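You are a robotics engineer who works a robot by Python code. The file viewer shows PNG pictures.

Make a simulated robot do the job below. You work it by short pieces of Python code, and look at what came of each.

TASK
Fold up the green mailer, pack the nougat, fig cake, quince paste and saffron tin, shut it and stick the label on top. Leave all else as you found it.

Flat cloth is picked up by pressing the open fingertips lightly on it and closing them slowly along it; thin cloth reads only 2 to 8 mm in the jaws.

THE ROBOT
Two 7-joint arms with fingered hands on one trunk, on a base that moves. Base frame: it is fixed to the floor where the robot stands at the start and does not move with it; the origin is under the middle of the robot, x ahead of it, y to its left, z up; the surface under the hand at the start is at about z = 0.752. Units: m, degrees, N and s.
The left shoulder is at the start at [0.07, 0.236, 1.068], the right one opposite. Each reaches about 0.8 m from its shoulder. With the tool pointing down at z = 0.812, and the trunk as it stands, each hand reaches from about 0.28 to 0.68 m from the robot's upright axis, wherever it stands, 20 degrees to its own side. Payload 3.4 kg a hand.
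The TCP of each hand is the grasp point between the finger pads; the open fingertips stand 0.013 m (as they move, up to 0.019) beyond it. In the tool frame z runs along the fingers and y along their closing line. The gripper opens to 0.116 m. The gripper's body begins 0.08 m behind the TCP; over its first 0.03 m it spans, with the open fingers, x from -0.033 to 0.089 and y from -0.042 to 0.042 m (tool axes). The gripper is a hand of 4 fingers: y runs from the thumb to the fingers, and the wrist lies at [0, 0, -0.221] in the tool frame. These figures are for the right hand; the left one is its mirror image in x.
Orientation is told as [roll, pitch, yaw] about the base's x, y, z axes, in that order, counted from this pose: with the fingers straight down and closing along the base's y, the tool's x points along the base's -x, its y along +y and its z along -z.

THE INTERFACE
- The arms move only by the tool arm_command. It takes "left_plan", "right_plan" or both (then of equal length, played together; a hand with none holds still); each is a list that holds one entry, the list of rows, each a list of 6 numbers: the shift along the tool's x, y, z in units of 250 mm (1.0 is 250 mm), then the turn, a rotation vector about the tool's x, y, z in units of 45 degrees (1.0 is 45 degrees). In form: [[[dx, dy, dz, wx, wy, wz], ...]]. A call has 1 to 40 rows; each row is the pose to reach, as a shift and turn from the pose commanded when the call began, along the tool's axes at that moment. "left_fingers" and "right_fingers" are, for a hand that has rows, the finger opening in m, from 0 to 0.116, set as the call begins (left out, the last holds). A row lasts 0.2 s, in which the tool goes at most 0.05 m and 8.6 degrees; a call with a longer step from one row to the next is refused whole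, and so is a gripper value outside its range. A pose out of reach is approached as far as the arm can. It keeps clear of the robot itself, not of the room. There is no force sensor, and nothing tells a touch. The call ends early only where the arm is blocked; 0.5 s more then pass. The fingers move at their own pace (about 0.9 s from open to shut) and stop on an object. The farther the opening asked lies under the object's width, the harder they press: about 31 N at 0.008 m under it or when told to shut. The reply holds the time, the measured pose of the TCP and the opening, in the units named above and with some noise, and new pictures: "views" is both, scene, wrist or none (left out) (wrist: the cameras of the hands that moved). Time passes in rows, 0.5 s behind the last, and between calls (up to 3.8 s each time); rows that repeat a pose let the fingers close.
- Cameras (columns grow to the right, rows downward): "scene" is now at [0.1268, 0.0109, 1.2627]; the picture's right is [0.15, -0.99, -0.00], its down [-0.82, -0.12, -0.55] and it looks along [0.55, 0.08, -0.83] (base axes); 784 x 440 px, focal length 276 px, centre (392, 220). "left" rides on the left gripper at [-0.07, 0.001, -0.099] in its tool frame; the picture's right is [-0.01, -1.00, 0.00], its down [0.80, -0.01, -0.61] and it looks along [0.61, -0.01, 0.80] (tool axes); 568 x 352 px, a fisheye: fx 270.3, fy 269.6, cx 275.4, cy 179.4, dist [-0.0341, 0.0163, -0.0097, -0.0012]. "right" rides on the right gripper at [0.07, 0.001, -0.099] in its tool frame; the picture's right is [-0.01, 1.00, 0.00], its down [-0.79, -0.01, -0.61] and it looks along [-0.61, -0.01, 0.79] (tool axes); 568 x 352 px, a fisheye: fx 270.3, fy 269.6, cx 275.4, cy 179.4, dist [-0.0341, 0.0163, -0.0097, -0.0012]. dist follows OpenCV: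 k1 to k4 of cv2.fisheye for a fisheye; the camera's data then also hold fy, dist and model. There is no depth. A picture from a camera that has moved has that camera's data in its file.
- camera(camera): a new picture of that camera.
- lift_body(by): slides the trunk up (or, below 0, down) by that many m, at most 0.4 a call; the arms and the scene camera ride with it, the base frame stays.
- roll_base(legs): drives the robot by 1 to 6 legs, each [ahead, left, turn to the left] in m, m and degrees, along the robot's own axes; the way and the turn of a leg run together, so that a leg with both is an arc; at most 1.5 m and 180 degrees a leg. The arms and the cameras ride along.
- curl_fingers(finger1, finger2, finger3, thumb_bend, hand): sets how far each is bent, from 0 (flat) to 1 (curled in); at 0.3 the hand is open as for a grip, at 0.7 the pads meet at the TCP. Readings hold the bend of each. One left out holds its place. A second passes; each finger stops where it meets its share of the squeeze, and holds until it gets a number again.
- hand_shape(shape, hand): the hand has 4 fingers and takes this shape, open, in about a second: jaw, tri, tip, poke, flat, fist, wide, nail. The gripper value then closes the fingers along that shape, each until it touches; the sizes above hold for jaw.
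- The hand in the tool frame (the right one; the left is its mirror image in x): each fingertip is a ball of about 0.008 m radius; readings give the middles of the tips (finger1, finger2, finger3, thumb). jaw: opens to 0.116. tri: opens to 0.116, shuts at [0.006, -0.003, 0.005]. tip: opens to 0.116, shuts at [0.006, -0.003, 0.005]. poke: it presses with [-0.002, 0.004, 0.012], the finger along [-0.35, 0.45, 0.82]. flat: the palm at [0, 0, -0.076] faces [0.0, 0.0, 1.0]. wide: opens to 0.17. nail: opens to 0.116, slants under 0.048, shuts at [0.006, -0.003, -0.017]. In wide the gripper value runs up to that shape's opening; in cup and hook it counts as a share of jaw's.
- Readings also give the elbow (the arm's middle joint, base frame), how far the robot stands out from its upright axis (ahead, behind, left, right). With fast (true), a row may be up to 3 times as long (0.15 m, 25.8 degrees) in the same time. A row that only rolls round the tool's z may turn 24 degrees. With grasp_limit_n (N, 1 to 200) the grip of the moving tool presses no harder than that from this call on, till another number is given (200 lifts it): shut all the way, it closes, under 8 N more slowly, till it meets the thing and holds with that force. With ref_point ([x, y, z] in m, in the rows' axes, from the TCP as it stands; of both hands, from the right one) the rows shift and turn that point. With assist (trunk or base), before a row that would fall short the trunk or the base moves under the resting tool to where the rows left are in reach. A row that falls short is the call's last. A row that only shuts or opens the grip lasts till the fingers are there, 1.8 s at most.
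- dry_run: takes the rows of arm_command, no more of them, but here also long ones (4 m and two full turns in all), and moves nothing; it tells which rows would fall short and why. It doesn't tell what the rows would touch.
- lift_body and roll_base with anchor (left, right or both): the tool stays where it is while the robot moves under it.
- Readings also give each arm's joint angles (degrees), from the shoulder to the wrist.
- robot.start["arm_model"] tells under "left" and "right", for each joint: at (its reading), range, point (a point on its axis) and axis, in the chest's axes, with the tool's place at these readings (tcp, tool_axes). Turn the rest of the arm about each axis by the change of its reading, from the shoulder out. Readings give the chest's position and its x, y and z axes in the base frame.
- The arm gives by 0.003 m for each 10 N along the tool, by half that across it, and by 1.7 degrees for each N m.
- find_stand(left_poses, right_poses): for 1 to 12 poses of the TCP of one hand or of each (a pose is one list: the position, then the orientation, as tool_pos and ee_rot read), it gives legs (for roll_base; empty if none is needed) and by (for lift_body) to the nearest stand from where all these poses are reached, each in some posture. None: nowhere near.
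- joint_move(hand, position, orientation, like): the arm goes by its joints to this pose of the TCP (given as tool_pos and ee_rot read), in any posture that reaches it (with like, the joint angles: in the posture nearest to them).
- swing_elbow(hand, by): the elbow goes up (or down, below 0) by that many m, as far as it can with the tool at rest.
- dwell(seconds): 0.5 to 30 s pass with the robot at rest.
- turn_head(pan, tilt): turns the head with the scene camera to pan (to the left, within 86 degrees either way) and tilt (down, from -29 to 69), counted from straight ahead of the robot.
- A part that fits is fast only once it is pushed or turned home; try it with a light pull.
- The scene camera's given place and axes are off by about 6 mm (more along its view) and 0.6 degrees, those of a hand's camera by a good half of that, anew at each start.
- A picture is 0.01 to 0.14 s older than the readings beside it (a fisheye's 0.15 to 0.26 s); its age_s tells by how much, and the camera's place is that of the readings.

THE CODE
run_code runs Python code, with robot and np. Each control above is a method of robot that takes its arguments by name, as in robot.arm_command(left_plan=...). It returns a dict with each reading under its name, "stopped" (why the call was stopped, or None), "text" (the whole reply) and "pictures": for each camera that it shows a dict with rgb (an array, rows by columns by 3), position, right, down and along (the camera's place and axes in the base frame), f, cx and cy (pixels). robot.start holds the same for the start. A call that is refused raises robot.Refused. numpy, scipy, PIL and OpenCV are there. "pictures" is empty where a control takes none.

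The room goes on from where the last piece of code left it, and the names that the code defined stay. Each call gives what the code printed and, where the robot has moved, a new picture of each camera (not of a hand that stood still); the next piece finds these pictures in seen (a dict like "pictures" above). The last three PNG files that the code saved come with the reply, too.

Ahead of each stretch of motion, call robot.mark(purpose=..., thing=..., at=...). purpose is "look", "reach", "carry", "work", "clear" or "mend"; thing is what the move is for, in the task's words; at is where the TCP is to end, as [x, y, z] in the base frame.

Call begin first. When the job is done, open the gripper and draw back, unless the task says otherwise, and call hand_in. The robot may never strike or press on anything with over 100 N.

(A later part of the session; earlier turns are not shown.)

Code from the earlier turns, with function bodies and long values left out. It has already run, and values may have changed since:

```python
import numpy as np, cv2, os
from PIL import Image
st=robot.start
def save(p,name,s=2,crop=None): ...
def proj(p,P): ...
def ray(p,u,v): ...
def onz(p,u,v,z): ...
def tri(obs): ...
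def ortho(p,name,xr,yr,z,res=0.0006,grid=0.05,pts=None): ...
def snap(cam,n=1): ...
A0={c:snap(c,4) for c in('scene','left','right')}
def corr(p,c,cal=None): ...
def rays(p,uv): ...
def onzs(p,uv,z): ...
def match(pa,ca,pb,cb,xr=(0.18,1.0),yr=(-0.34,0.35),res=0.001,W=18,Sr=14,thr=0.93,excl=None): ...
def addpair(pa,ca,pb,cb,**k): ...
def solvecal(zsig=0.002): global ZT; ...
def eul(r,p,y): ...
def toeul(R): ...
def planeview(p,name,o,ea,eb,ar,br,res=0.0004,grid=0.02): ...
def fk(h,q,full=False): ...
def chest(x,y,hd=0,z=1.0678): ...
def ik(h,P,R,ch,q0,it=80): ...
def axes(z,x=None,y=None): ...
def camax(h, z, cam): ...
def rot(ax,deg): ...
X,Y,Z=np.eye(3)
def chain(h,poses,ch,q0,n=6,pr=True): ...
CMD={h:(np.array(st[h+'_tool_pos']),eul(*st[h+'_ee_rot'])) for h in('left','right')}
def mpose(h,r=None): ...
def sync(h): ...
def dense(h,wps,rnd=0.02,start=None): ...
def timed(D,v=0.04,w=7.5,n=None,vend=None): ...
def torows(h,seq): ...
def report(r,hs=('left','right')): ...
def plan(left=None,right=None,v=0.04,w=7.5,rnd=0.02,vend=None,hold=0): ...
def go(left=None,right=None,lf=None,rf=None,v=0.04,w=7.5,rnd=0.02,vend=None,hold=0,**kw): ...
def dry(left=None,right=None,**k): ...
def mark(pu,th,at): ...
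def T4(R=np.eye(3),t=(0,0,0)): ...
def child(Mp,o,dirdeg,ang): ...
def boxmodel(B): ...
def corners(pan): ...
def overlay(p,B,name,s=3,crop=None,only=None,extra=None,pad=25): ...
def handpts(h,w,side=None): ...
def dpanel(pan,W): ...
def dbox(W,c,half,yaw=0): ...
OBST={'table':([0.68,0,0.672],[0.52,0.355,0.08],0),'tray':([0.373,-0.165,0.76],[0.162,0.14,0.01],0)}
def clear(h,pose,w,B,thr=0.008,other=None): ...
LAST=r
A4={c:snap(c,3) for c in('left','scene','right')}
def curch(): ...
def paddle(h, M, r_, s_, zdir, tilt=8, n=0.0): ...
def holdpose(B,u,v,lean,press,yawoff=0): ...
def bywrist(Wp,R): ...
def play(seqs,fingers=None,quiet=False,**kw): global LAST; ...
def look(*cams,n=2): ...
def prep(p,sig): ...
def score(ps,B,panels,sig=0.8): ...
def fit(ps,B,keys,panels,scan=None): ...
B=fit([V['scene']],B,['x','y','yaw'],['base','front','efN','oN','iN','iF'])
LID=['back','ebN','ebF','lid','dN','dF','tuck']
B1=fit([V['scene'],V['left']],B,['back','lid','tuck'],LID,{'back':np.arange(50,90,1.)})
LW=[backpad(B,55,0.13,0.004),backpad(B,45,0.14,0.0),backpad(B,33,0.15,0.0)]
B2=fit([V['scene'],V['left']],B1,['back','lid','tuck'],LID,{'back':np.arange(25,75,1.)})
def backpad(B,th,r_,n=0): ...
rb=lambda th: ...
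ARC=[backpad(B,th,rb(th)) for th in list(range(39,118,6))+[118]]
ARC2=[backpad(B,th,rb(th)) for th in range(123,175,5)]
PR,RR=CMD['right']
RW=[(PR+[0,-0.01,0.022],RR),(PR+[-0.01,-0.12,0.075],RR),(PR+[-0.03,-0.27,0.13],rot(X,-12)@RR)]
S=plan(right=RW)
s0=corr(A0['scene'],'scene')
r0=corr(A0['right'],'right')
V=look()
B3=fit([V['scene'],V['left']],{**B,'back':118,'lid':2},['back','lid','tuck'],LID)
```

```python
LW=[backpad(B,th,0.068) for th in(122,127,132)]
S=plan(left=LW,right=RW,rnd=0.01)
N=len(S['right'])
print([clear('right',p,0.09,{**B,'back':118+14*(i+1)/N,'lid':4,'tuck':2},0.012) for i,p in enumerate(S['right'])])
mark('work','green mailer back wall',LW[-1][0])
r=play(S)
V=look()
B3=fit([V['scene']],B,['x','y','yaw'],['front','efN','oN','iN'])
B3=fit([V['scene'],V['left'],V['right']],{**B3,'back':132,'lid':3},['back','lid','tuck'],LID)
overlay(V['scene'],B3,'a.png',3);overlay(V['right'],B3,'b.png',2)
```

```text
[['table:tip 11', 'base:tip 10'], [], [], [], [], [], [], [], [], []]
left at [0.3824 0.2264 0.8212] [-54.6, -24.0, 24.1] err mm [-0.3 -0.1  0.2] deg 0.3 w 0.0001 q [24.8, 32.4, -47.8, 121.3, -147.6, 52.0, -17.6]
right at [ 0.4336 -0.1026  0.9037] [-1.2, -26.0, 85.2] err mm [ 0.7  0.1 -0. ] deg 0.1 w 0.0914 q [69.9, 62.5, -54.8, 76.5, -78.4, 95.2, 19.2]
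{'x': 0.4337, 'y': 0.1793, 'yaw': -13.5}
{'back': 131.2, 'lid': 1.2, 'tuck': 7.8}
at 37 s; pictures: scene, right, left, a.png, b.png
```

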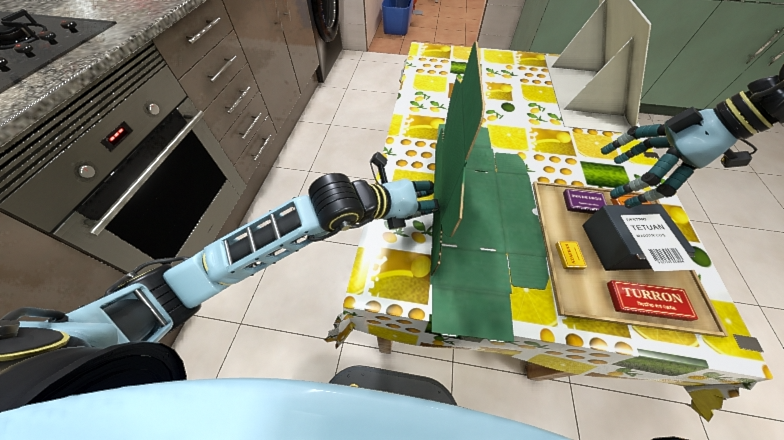

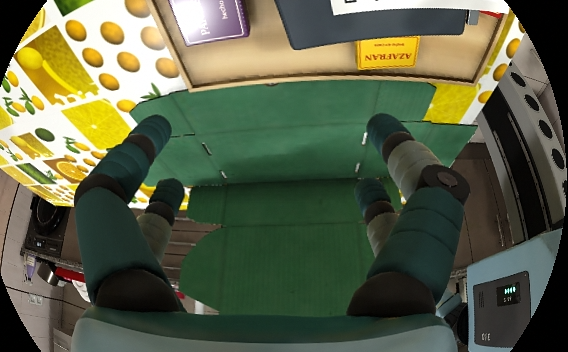

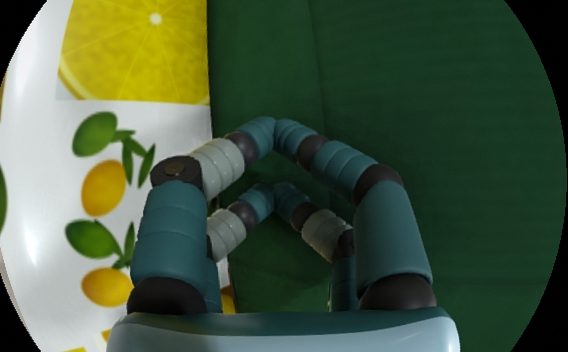

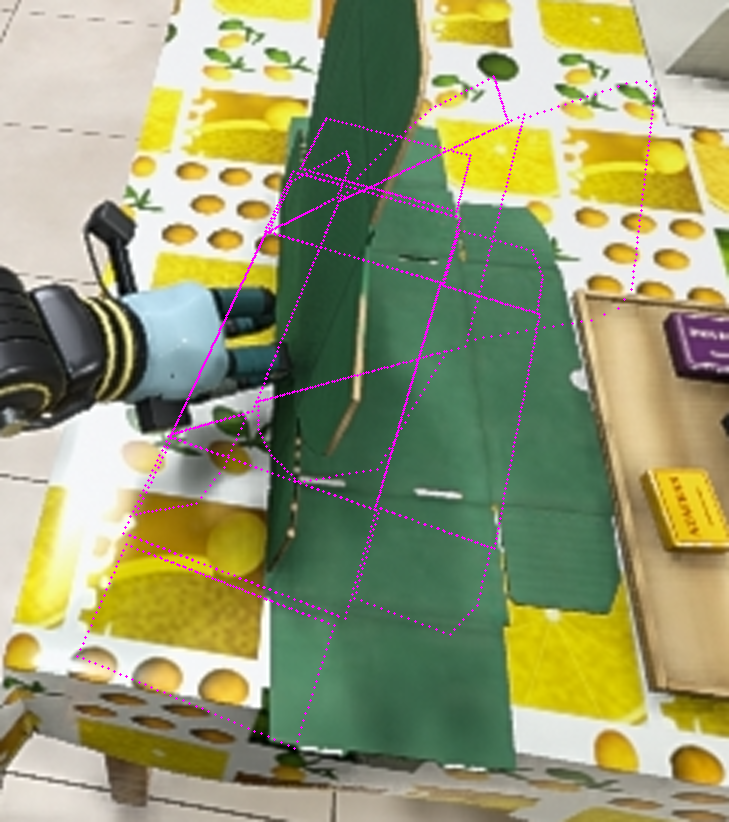

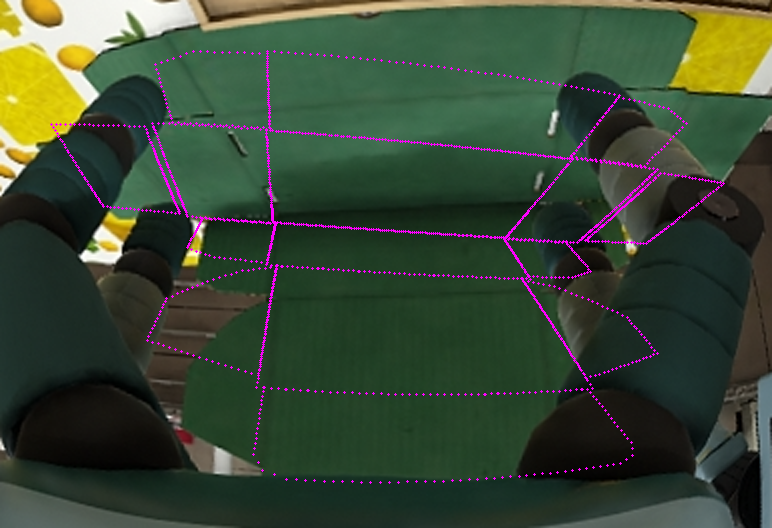

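```python
Bs=fit([V['scene']],{**B,'x':0.434,'y':0.130,'yaw':0},['x','y','yaw'],['front','efN','efF','oN','iN'],{'y':np.arange(0.115,0.15,0.002),'yaw':np.arange(-5,6,1.),'x':np.arange(0.42,0.45,0.002)})
B3=fit([V['scene'],V['left'],V['right']],{**Bs,'back':95,'lid':0},['back','lid','tuck'],LID,{'back':np.arange(80,115,1.)})
overlay(V['scene'],B3,'a.png',3)
a=ortho(V['scene'],None,(0.18,0.60),(-0.35,0.05),0.765,0.0007);b=ortho(corr(A4['scene'],'scene'),None,(0.18,0.60),(-0.35,0.05),0.765,0.0007)
Image.fromarray(np.hstack([a,b])).save('b.png')
print(clear('left',mpose('left'),0,B3,0.02))
```

```text
{'x': 0.431, 'y': 0.1306, 'yaw': 1.8}
{'back': 82.2, 'lid': 1.6, 'tuck': 2.1}
['back:mid -8', 'lid:prox -11', 'dN:prox 7']
at 37 s; pictures: a.png, b.png
```

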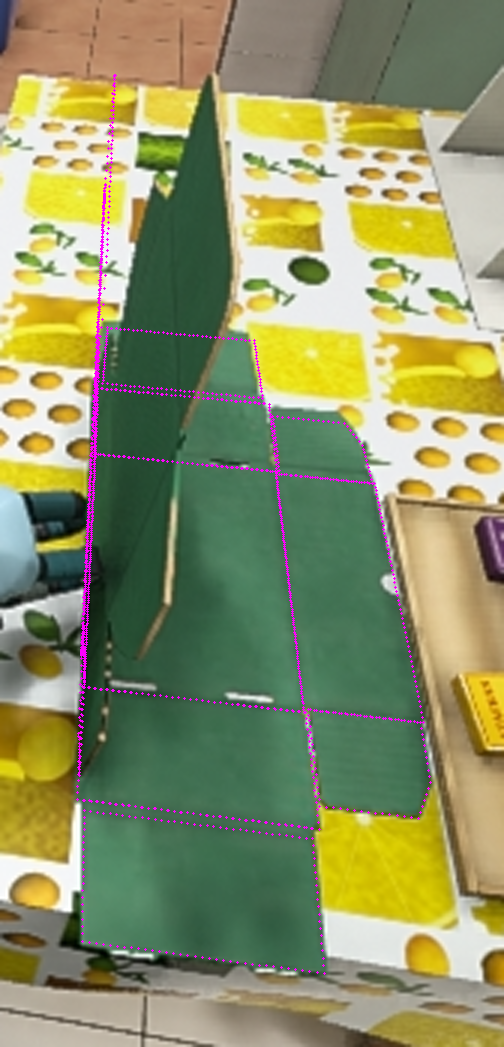

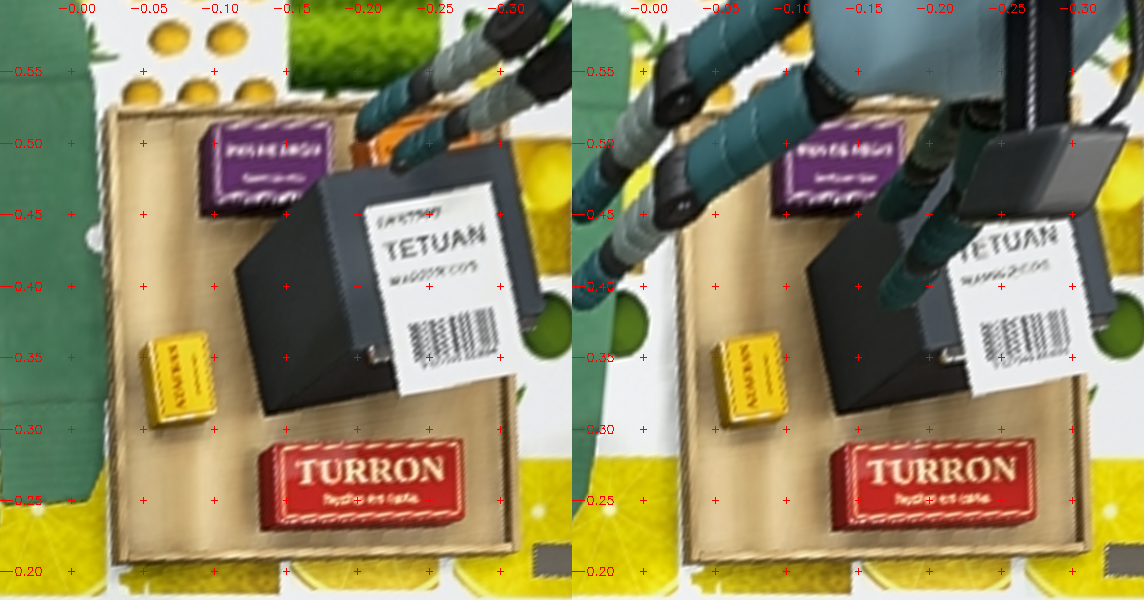

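```python
B3=fit([V['scene'],V['right']],{**Bs,'back':97,'lid':1},['back','lid','tuck'],LID)
print(clear('left',mpose('left'),0,B3,0.02))
B=dict(Bs)
LW=[backpad(B,th,0.068) for th in(104,112,120,128,135)]
dry(left=LW)
mark('work','green mailer back wall',LW[-1][0])
r=go(left=LW,v=0.015,w=5,rnd=0.004)
V=look()
B3=fit([V['scene'],V['right']],{**B,'back':135,'lid':3},['back','lid','tuck'],LID)
overlay(V['scene'],B3,'a.png',3);overlay(V['right'],B3,'b.png',2)
```

```text
{'back': 98.5, 'lid': 5.0, 'tuck': -3.8}
['back:tip 5', 'lid:mid 12']
10 rows: left hand would fall short: row 7, 8, 9, 10 (row 7: the arm would meet the robot's body; short by 0.003 m and 3.0 degrees; another posture of the arm reaches the last pose; with assist the robot looks for a place from which the rows are in reach)
left fingertips at the last pose, as now bent (base frame): [[0.395, 0.183, 0.821], [0.364, 0.167, 0.805], [0.364, 0.16, 0.811], [0.393, 0.177, 0.827]]
REPLY: ["left hand out of reach, approached as far as the arm can: row 11 (row 11: the arm would meet the robot's body; short by 0.004 m and 4.0 degrees)"]
left at [0.3761 0.1939 0.8245] [-68.8, -18.6, 40.9] err mm [-0.6 19.3  5.1] deg 18.0 w 0.0001 q [-9.8, -5.5, -26.7, 121.6, -163.9, 49.2, -45.2]
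Traceback (most recent call last):
  File "code23", line 8, in <module>
    r=go(left=LW,v=0.015,w=5,rnd=0.004)
  File "code7", line 68, in go
    return play(plan(left,right,v,w,rnd,vend,hold),f,**kw)
  File "code14", line 16, in play
    report(r,list(seqs));raise RuntimeError('move ended short')
                         ^^^^^^^^^^^^^^^^^^^^^^^^^^^^^^^^^^^^^^
RuntimeError: move ended short
at 39 s; pictures: scene, left
```

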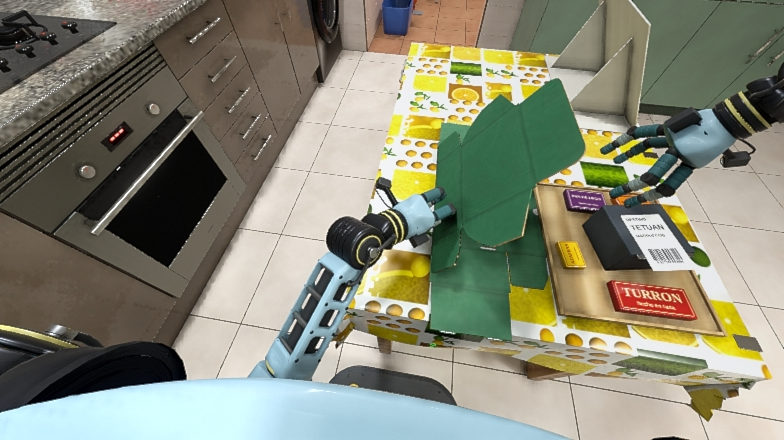

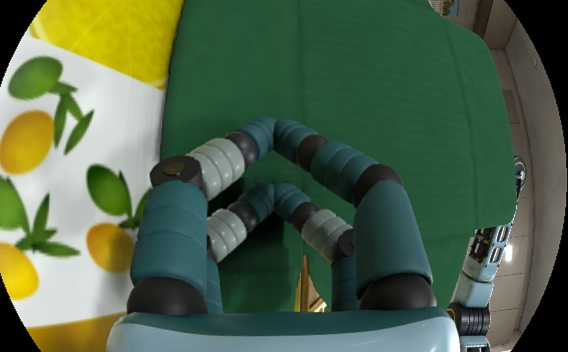

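```python
def dryS(S):
    N=len(next(iter(S.values())))
    idx=np.unique(np.linspace(0,N-1,min(N,40)).astype(int))
    r=robot.dry_run(**{h+'_plan':[torows(h,[s[i] for i in idx])] for h,s in S.items()})
    t=[l for l in r['text'].split('\n') if 'fingertips at' not in l]
    return t[0].startswith('every row is in reach'),'%d rows: '%N+' | '.join(t)[:420]
def dry(left=None,right=None,**k):
    ok,t=dryS(plan(left,right,**k));print(t);return ok
def go(left=None,right=None,lf=None,rf=None,v=0.04,w=7.5,rnd=0.02,vend=None,hold=0,force=False,**kw):
    f={h:x for h,x in(('left',lf),('right',rf)) if x is not None}
    S=plan(left,right,v,w,rnd,vend,hold);ok,t=dryS(S)
    if not ok and not force: raise RuntimeError('not moved: '+t)
    return play(S,f,**kw)
sync('left')
def backpad2(B,th,r_,tilt,s_=0.055,n=0,a=0):
    a=np.radians(a)
    return paddle('left',boxmodel({**B,'back':th})['back'][0],r_,s_,(-np.sin(a),-np.cos(a)),tilt=tilt,n=n)
for tl in(70,85):
  for a in(0,-25,25):
    LW=[backpad2(B,119,0.068,tl,a=a)]+[backpad2(B,th,0.068,tl,a=a) for th in(128,137,146,155,165)]
    print(tl,a);dry(left=LW,rnd=0.004)
```

```text
70 0
11 rows: every row is in reach
70 -25
13 rows: every row is in reach
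70 25
13 rows: every row is in reach
85 0
13 rows: every row is in reach
85 -25
14 rows: every row is in reach
85 25
14 rows: every row is in reach
at 39 s; pictures: scene
```

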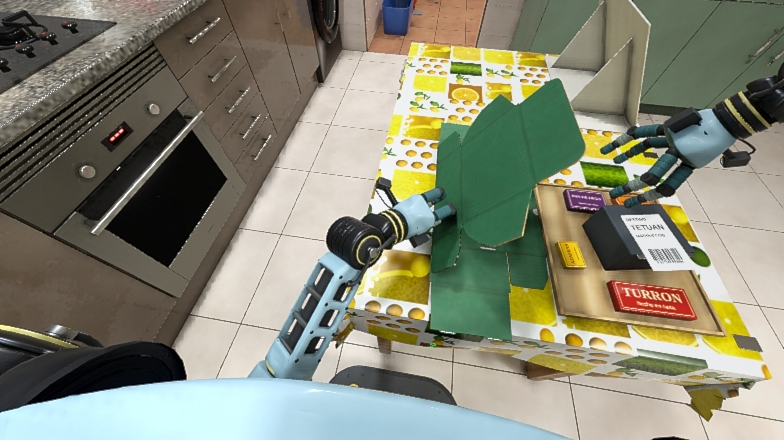

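```python
LW=[backpad2(B,122,0.068,70,0.065),backpad2(B,130,0.068,78,0.065),backpad2(B,138,0.068,78,0.065)]
PR,RR=CMD['right']
mark('work','green mailer back wall',LW[-1][0])
r=go(left=LW,right=[(PR+[0,-0.045,0.03],RR)],v=0.02,w=6,rnd=0.006)
V=look()
B3=fit([V['scene'],V['right']],{**B,'back':138,'lid':4},['back','lid','tuck'],LID)
overlay(V['scene'],B3,'a.png',3);overlay(V['right'],B3,'b.png',2)
```

```text
left at [0.3806 0.1688 0.8154] [-42.7, -8.5, 9.8] err mm [-1.7  1.8  2.5] deg 0.4 w 0.0001 q [23.3, -2.4, -29.0, 103.0, -144.2, 87.4, -42.8]
right at [ 0.4327 -0.1476  0.9335] [-1.2, -26.0, 85.2] err mm [-0.2  0.1 -0.2] deg 0.1 w 0.0914 q [74.6, 62.4, -53.7, 67.8, -79.3, 102.0, 13.1]
{'back': 131.3, 'lid': 5.3, 'tuck': 3.4}
at 42 s; pictures: scene, right, left, a.png, b.png
```

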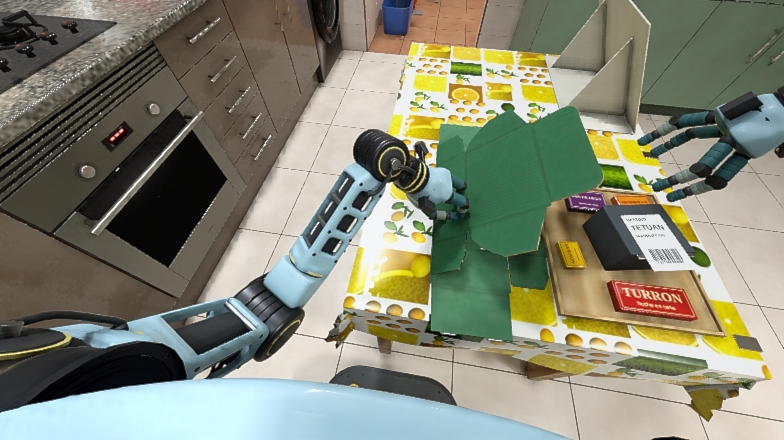

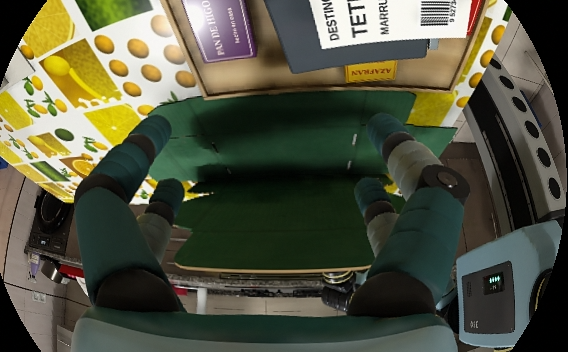

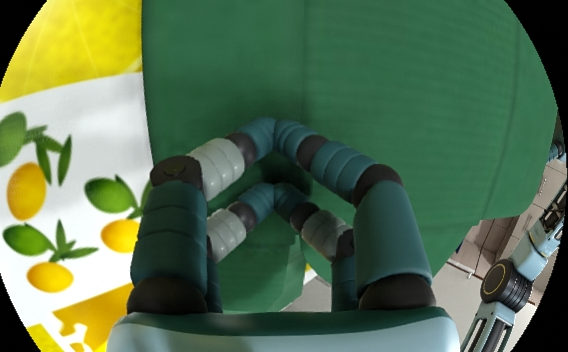

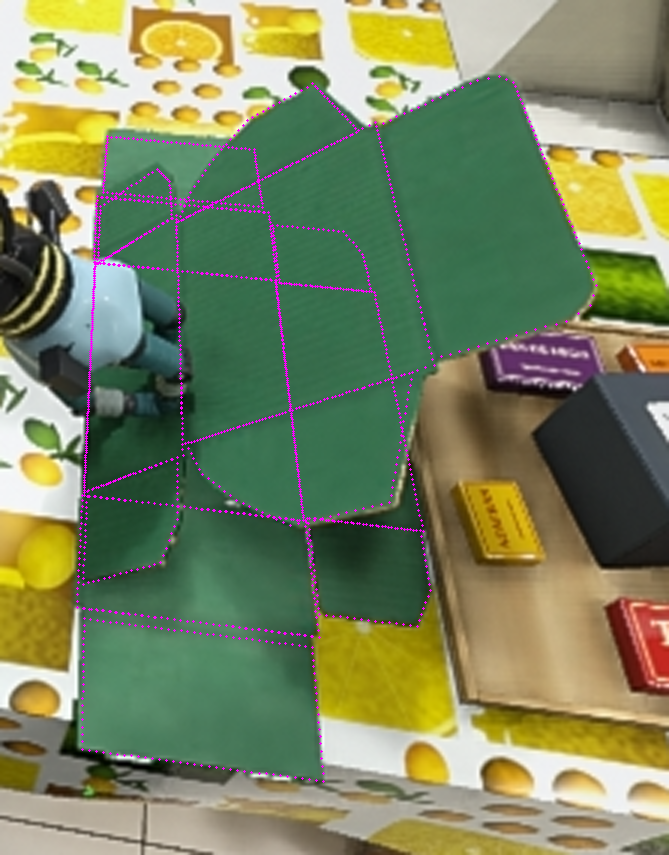

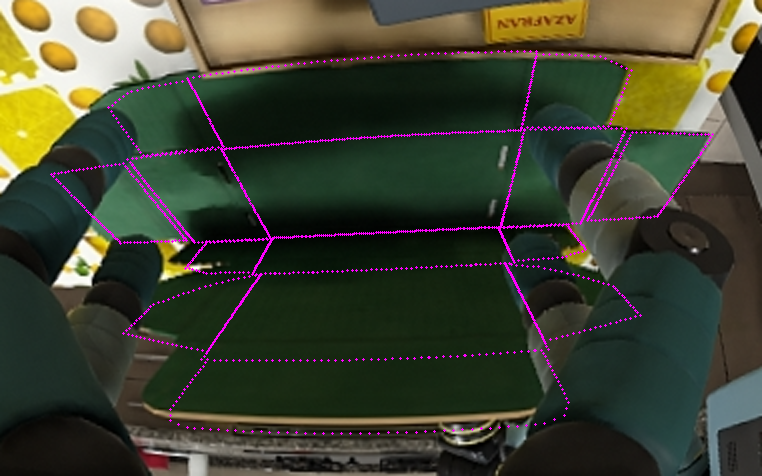

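```python
V131=V
LW=[backpad2(B,120,0.068,74,0.065),backpad2(B,100,0.072,60,0.065,0.002),backpad2(B,80,0.085,42,0.07,0.004),backpad2(B,55,0.11,30,0.08,0.008)]
print([clear('left',p,0,None,0.015) for p in LW])
mark('clear','green mailer back wall',LW[-1][0])
r=go(left=LW,v=0.03,w=7,rnd=0.01)
V=look()
Bs=fit([V['scene'],V['right']],B,['x','y','yaw'],['front','efN','efF','oN','iN','base'])
B3=fit([V['scene'],V['right']],{**Bs,'lid':0},['back','lid','tuck'],LID,{'back':np.arange(40,100,1.)})
print(clear('left',mpose('left'),0,B3,0.05))
overlay(V['scene'],B3,'a.png',3)
a=ortho(V['scene'],None,(0.18,0.60),(-0.35,0.05),0.765,0.0007);b=ortho(corr(A4['scene'],'scene'),None,(0.18,0.60),(-0.35,0.05),0.765,0.0007)
Image.fromarray(np.hstack([a,b])).save('b.png')
```

```text
[[], [], ['table:wrist 7'], ['table:wrist -30']]
REPLY: ['stopped in row 16 (left hand): the arm was blocked; the commanded pose is now the measured one']
left at [0.357  0.2894 0.8454] [-105.9, 22.5, 54.7] err mm [ 6.2 -7.9 22.9] deg 8.6 w 0.0001 q [-3.7, 36.3, -47.4, 116.3, -109.3, -30.0, -29.1]
STOPPED stopped in row 16 (left hand): the arm was blocked; the commanded pose is now the measured one
Traceback (most recent call last):
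  File "code26", line 6, in <module>
    r=go(left=LW,v=0.03,w=7,rnd=0.01)
  File "code24", line 14, in go
    return play(S,f,**kw)
  File "code14", line 16, in play
    report(r,list(seqs));raise RuntimeError('move ended short')
                         ^^^^^^^^^^^^^^^^^^^^^^^^^^^^^^^^^^^^^^
RuntimeError: move ended short
at 47 s; pictures: scene, left
```

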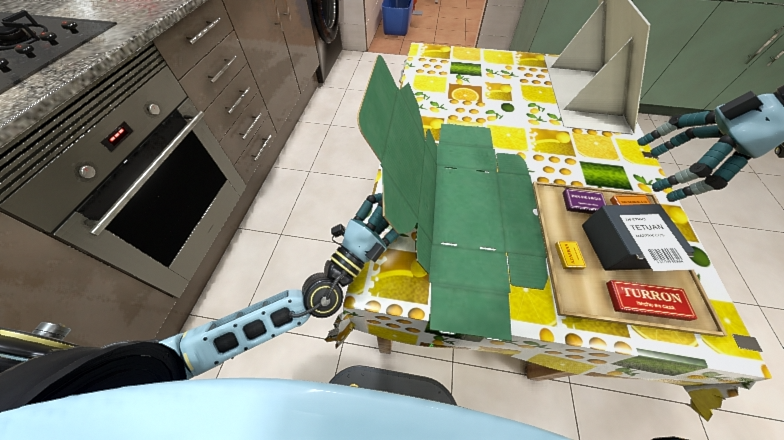

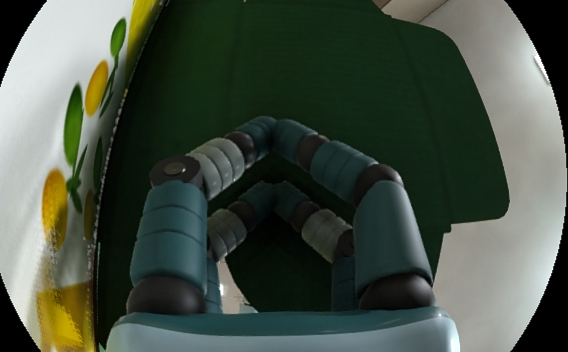

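```python
sync('left')
OBST['disp']=([0.365,-0.18,0.79],[0.062,0.062,0.045],10)
def hard(h,seq,w):
    pts,rad,nm=handpts(h,w);worst=[]
    for i,(P,R) in enumerate(seq):
        W=P+pts@R.T
        for k,(c,hf,yw) in OBST.items():
            d=dbox(W,np.array(c),np.array(hf),yw)-rad
            lim=np.array([-0.006 if n=='tip' else (-0.001 if n=='mid' else 0.006) for n in nm])
            j=(d-lim).argmin()
            if d[j]<lim[j]: worst.append((i,k,nm[j],round(d[j]*1e3)))
    return worst
WID={'left':0.0,'right':0.09}
def run(S,lf=None,rf=None,force=False,**kw):
    f={h:x for h,x in(('left',lf),('right',rf)) if x is not None}
    ok,t=dryS(S)
    if not ok: raise RuntimeError('not moved: '+t)
    for h in S:
        w=hard(h,S[h],f.get(h,WID[h]))
        if w and not force: raise RuntimeError('not moved, %s too near: %s'%(h,w[:8]))
    WID.update(f)
    return play(S,f,**kw)
def go(left=None,right=None,lf=None,rf=None,v=0.04,w=7.5,rnd=0.02,vend=None,hold=0,**kw):
    return run(plan(left,right,v,w,rnd,vend,hold),lf,rf,**kw)
V=look()
Bs=fit([V['scene'],V['right']],B,['x','y','yaw'],['front','efN','efF','oN','iN','base'])
B3=fit([V['scene'],V['right']],{**Bs,'lid':0},['back','lid','tuck'],LID,{'back':np.arange(40,100,1.)})
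print(clear('left',mpose('left'),0,B3,0.05))
overlay(V['scene'],B3,'a.png',3)
a=ortho(V['scene'],None,(0.18,0.60),(-0.35,0.05),0.765,0.0007);b=ortho(corr(A4['scene'],'scene'),None,(0.18,0.60),(-0.35,0.05),0.765,0.0007)
Image.fromarray(np.hstack([a,b])).save('b.png')
```

```text
{'x': 0.4361, 'y': 0.1293, 'yaw': 1.2}
{'back': 83.4, 'lid': 1.1, 'tuck': 6.0}
['table:wrist -4', 'back:tip 47', 'lid:tip 45', 'dN:mid 48']
at 47 s; pictures: a.png, b.png
```

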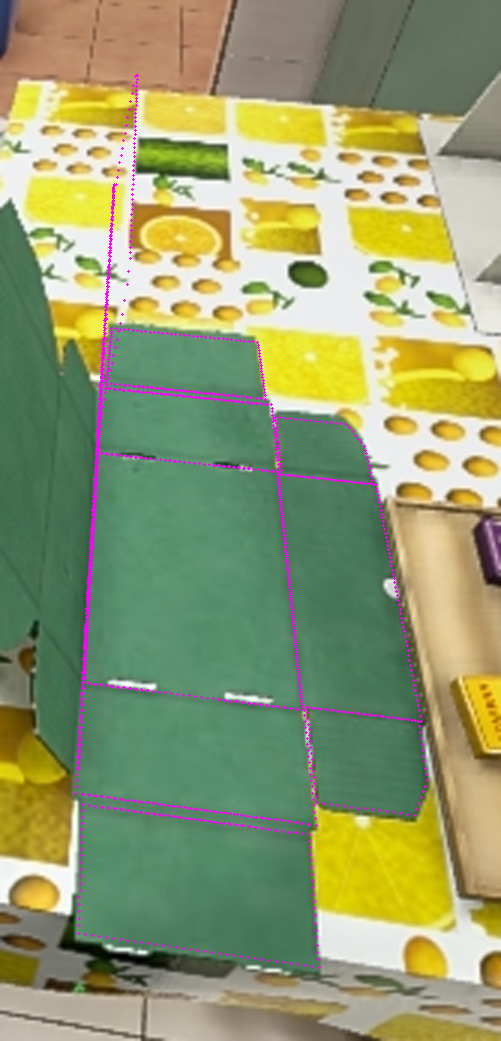

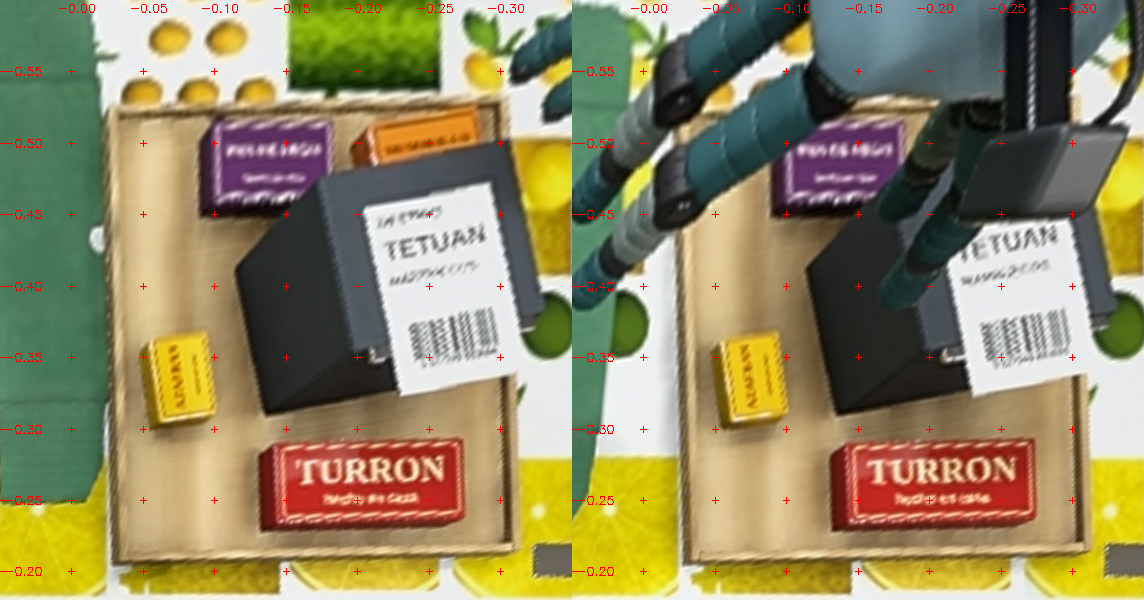

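```python
B3=fit([V['scene'],V['left']],{**Bs,'back':60,'lid':0},['back','lid','tuck'],LID,{'back':np.arange(45,72,1.)})
print(clear('left',mpose('left'),0,B3,0.05))
overlay(V['scene'],B3,'a.png',3);overlay(V['left'],B3,'b.png',2)
```

```text
{'back': 62.8, 'lid': -2.0, 'tuck': 0.9}
['table:wrist -4', 'back:mid 21', 'ebN:prox 24', 'lid:tip 4', 'dN:mid 13']
at 47 s; pictures: a.png, b.png
```

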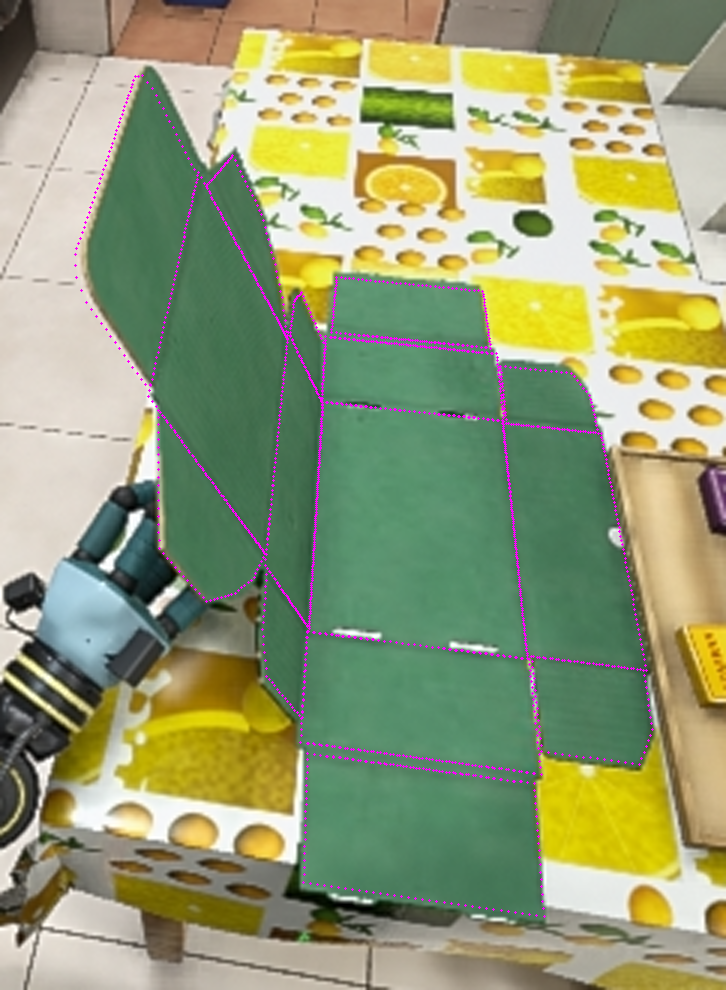

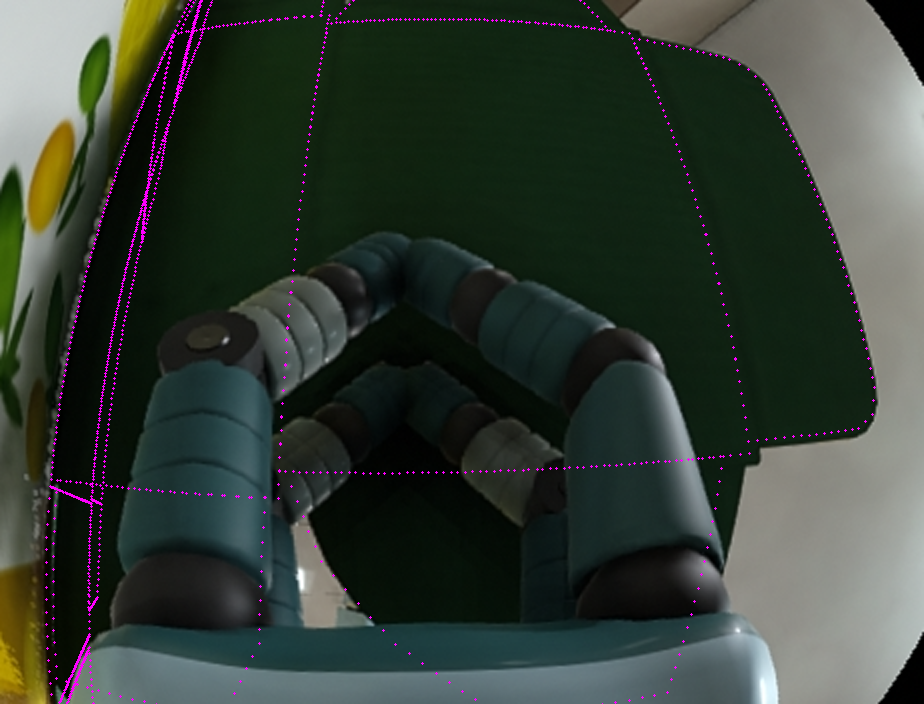

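```python
B={**Bs,'back':63,'lid':-2}
def holdup(B,u,v,z=0.7605):
    Rb=rot(Z,B['yaw']);return np.array([B['x'],B['y'],z])+Rb@[u,v,0],Rb@eul(0,0,90)
PL,RL=CMD['left']
WAITL=(np.array([0.15,0.52,0.89]),camax('left',[0.35,-0.85,-0.35],-Z))
LW=[(PL+[-0.01,0.035,0.018],RL),(PL+[-0.08,0.14,0.03],camax('left',[0.7,-0.7,-0.1],[0.2,0.3,-1])),WAITL]
H0=holdup(B,0.035,0.012)
RW=[(np.array([0.45,-0.02,0.93]),eul(0,-15,90)),(H0[0]+[0,-0.005,0.07],H0[1]),H0]
S=plan(left=LW,right=RW,vend=(0.008,0.008));print(dryS(S),hard('left',S['left'],0),hard('right',S['right'],0.09))
print([(i,c) for i,p in enumerate(S['left']) for c in [clear('left',p,0,B,0.01)] if c])
print([(i,c) for i,p in enumerate(S['right']) for c in [clear('right',p,0.09,B,0.01)] if c])
BP=[(0.434,0.13,1.2),(0.432,0.20,-3),(0.425,0.26,-18),(0.41,0.283,-38),(0.385,0.286,-60),(0.35,0.283,-80),(0.32,0.280,-90)]
for x,y,yw in BP:
    Bi={**B,'x':x,'y':y,'yaw':yw};P=boxmodel(Bi)
    W=np.vstack([np.linspace(a,b,15) for k in('front','efF','efN','oF','iF') for C in [corners(P[k])] for a,b in zip(C,np.roll(C,-1,0))])
    print(yw,'tray gap %.3f'%dbox(W,np.array([0.373,-0.164,0.76]),np.array([0.162,0.142,0.01])).min(),'min x %.3f'%corners(P['iN'])[:,0].min(),clear('left',WAITL,0,Bi,0.04))
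ROT=[holdup({'x':x,'y':y,'yaw':yw},0.035,0.012) for x,y,yw in BP[1:]]
dry(right=RW+ROT)
```

```text
(True, '16 rows: every row is in reach') [] []
[(0, ['table:wrist 10'])]
[(13, ['table:tip 9', 'base:tip 7']), (14, ['table:tip 1', 'base:tip -0']), (15, ['table:tip -5', 'base:tip -6'])]
1.2 tray gap -0.003 min x 0.149 []
-3 tray gap 0.059 min x 0.145 []
-18 tray gap 0.088 min x 0.134 []
-38 tray gap 0.082 min x 0.144 []
-60 tray gap 0.027 min x 0.183 []
-80 tray gap 0.014 min x 0.232 []
-90 tray gap 0.019 min x 0.248 []
25 rows: every row is in reach
at 47 s; pictures: scene
```

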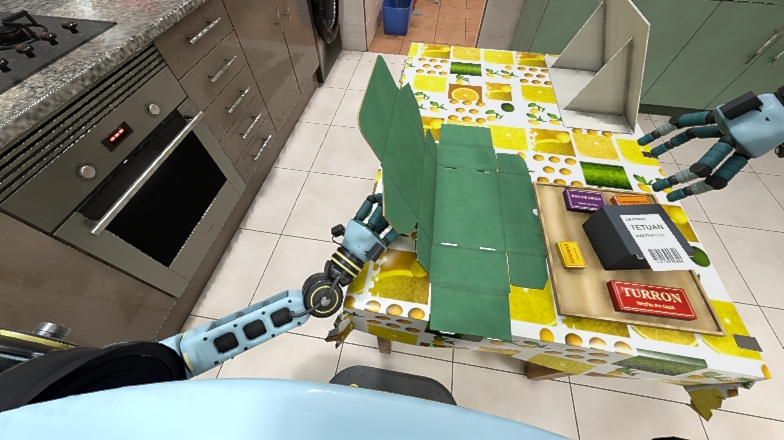

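```python
mark('reach','green mailer',H0[0])
r=run(S,rf=0.09)
V=look()
B3=fit([V['scene'],V['right']],B,['back','lid','tuck'],LID,{'back':np.arange(40,72,1.)})
Bs=fit([V['scene'],V['right']],B3,['x','y','yaw'],['front','efN','efF','oN','iN','base'])
overlay(V['scene'],Bs,'a.png',3);overlay(V['right'],Bs,'b.png',2)
```

```text
left at [0.1488 0.5202 0.89  ] [-0.4, 69.4, 112.2] err mm [-1.2  0.2  0. ] deg 0.3 w 0.0001 q [-11.2, 142.5, -63.6, 136.2, -140.0, -69.8, 97.6]
right at [0.4715 0.143  0.7671] [-0.1, -0.2, 91.1] err mm [0.7 1.  6.6] deg 0.2 w 0.0911 q [72.6, 18.8, -76.3, 64.9, -108.2, 89.8, 43.4]
{'back': 63.0, 'lid': -2.0, 'tuck': 5.0}
{'x': 0.4352, 'y': 0.1316, 'yaw': 1.7}
at 50 s; pictures: scene, right, left, a.png, b.png
```

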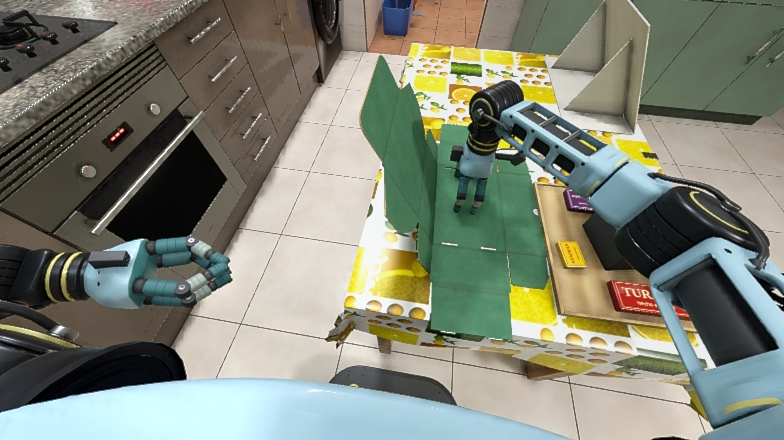

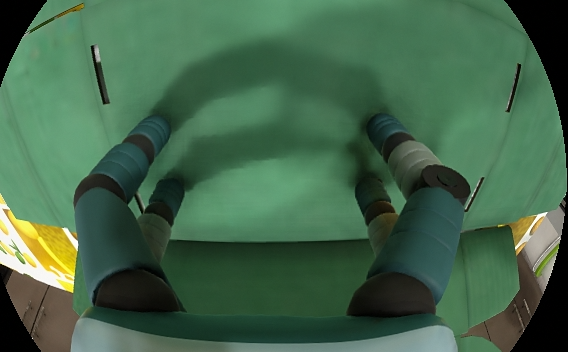

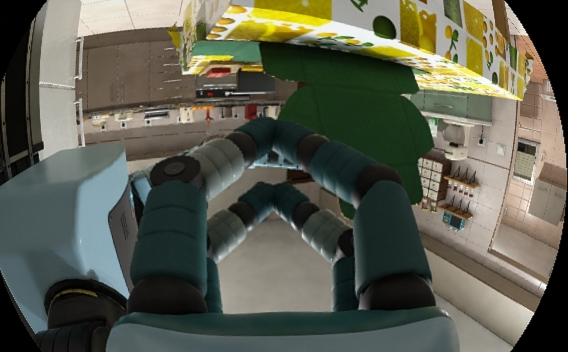

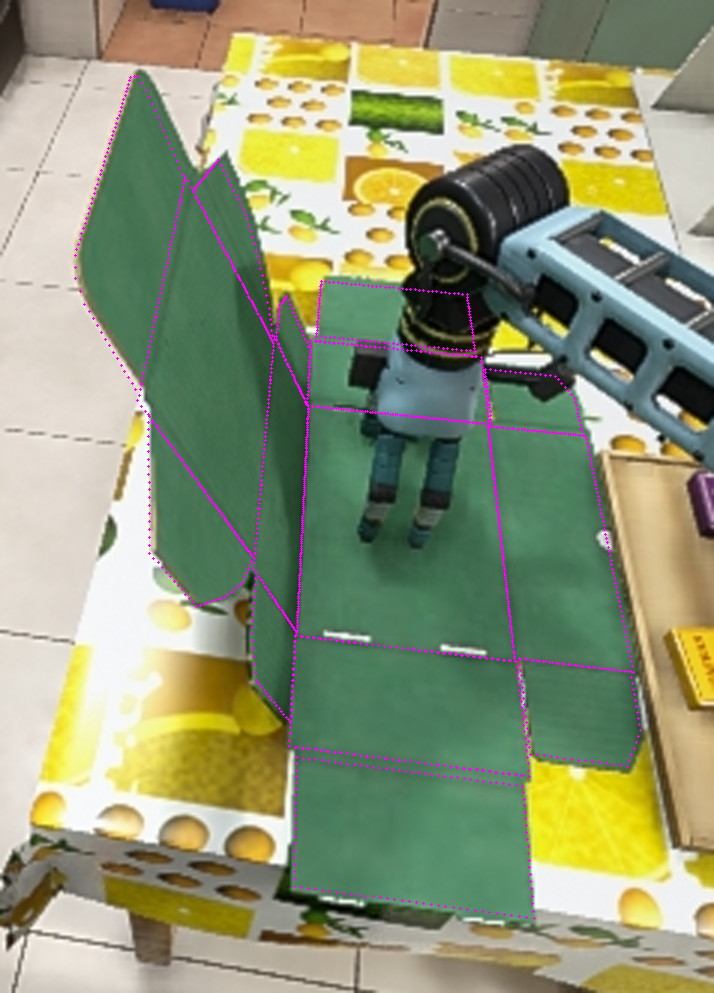

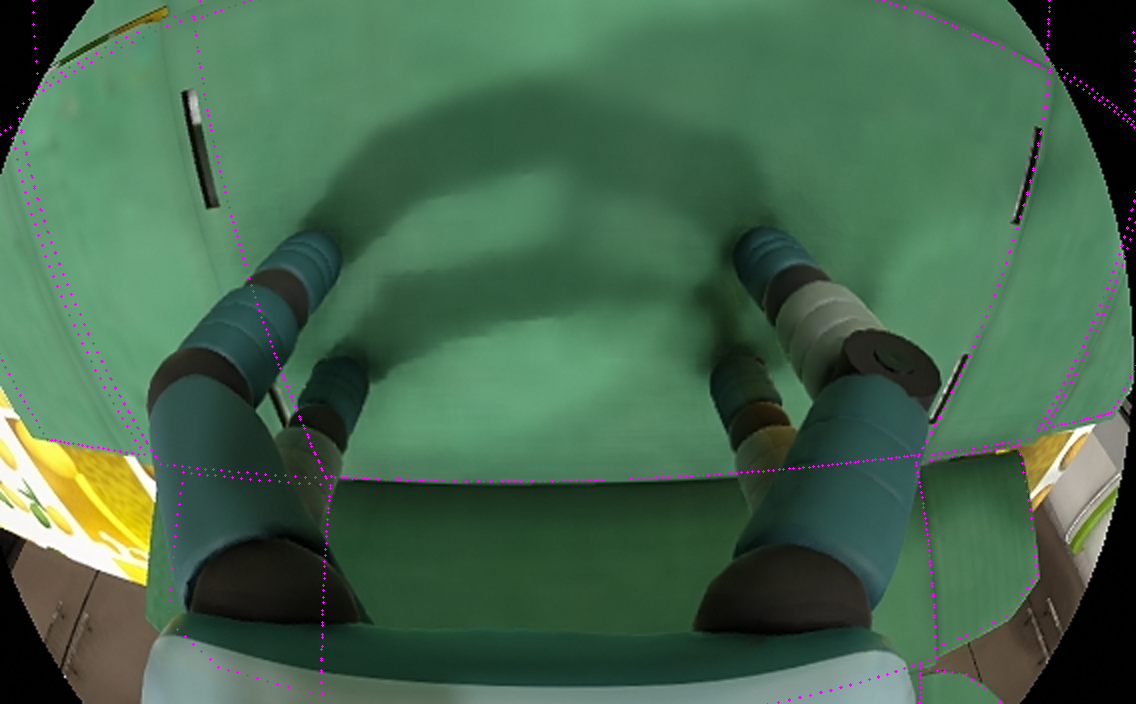

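```python
Vh=V;RAWh={c:snap(c,3) for c in('right','left')};LASTh=dict(LAST)
ROT=[holdup({'x':x,'y':y,'yaw':yw},0.035,0.012,0.7622) for x,y,yw in BP[1:]]
mark('carry','green mailer',ROT[-1][0])
r=go(right=ROT,v=0.022,w=5.5,rnd=0.02)
V=look()
B={**B,'x':0.32,'y':0.28,'yaw':-89.5}
B=fit([V['scene']],B,['x','y','yaw'],['front','efN','efF','oN','iN','iF','base'])
overlay(V['scene'],B,'a.png',3)
def tipview(h,p,r,name):
    P,R=mpose(h,r);T=P+np.array(r[h+'_fingertips'])@R.T
    im=cv2.resize(p['rgb'],None,fx=2.5,fy=2.5,interpolation=cv2.INTER_CUBIC)
    for q,col in((p,(255,0,0)),(corr(p,h),(255,255,0))):
        for t in T:
            u,v=proj(q,t)[0]*2.5;rr=0.008/np.linalg.norm(t-q['position'])*270*2.5;cv2.circle(im,(int(u),int(v)),int(rr),col,1)
    Image.fromarray(im[200:600,250:1150]).save(name)
tipview('right',A0['right'],st,'b.png');tipview('left',A0['left'],st,'c.png')
```

```text
right at [0.3321 0.2475 0.7648] [0.1, -0.2, 0.3] err mm [0.1 2.5 2.6] deg 0.4 w 0.0895 q [61.5, 15.2, -73.1, 94.7, -117.3, 99.8, 163.1]
{'x': 0.3116, 'y': 0.2817, 'yaw': -84.5}
at 55 s; pictures: scene, right, a.png, b.png, c.png
```

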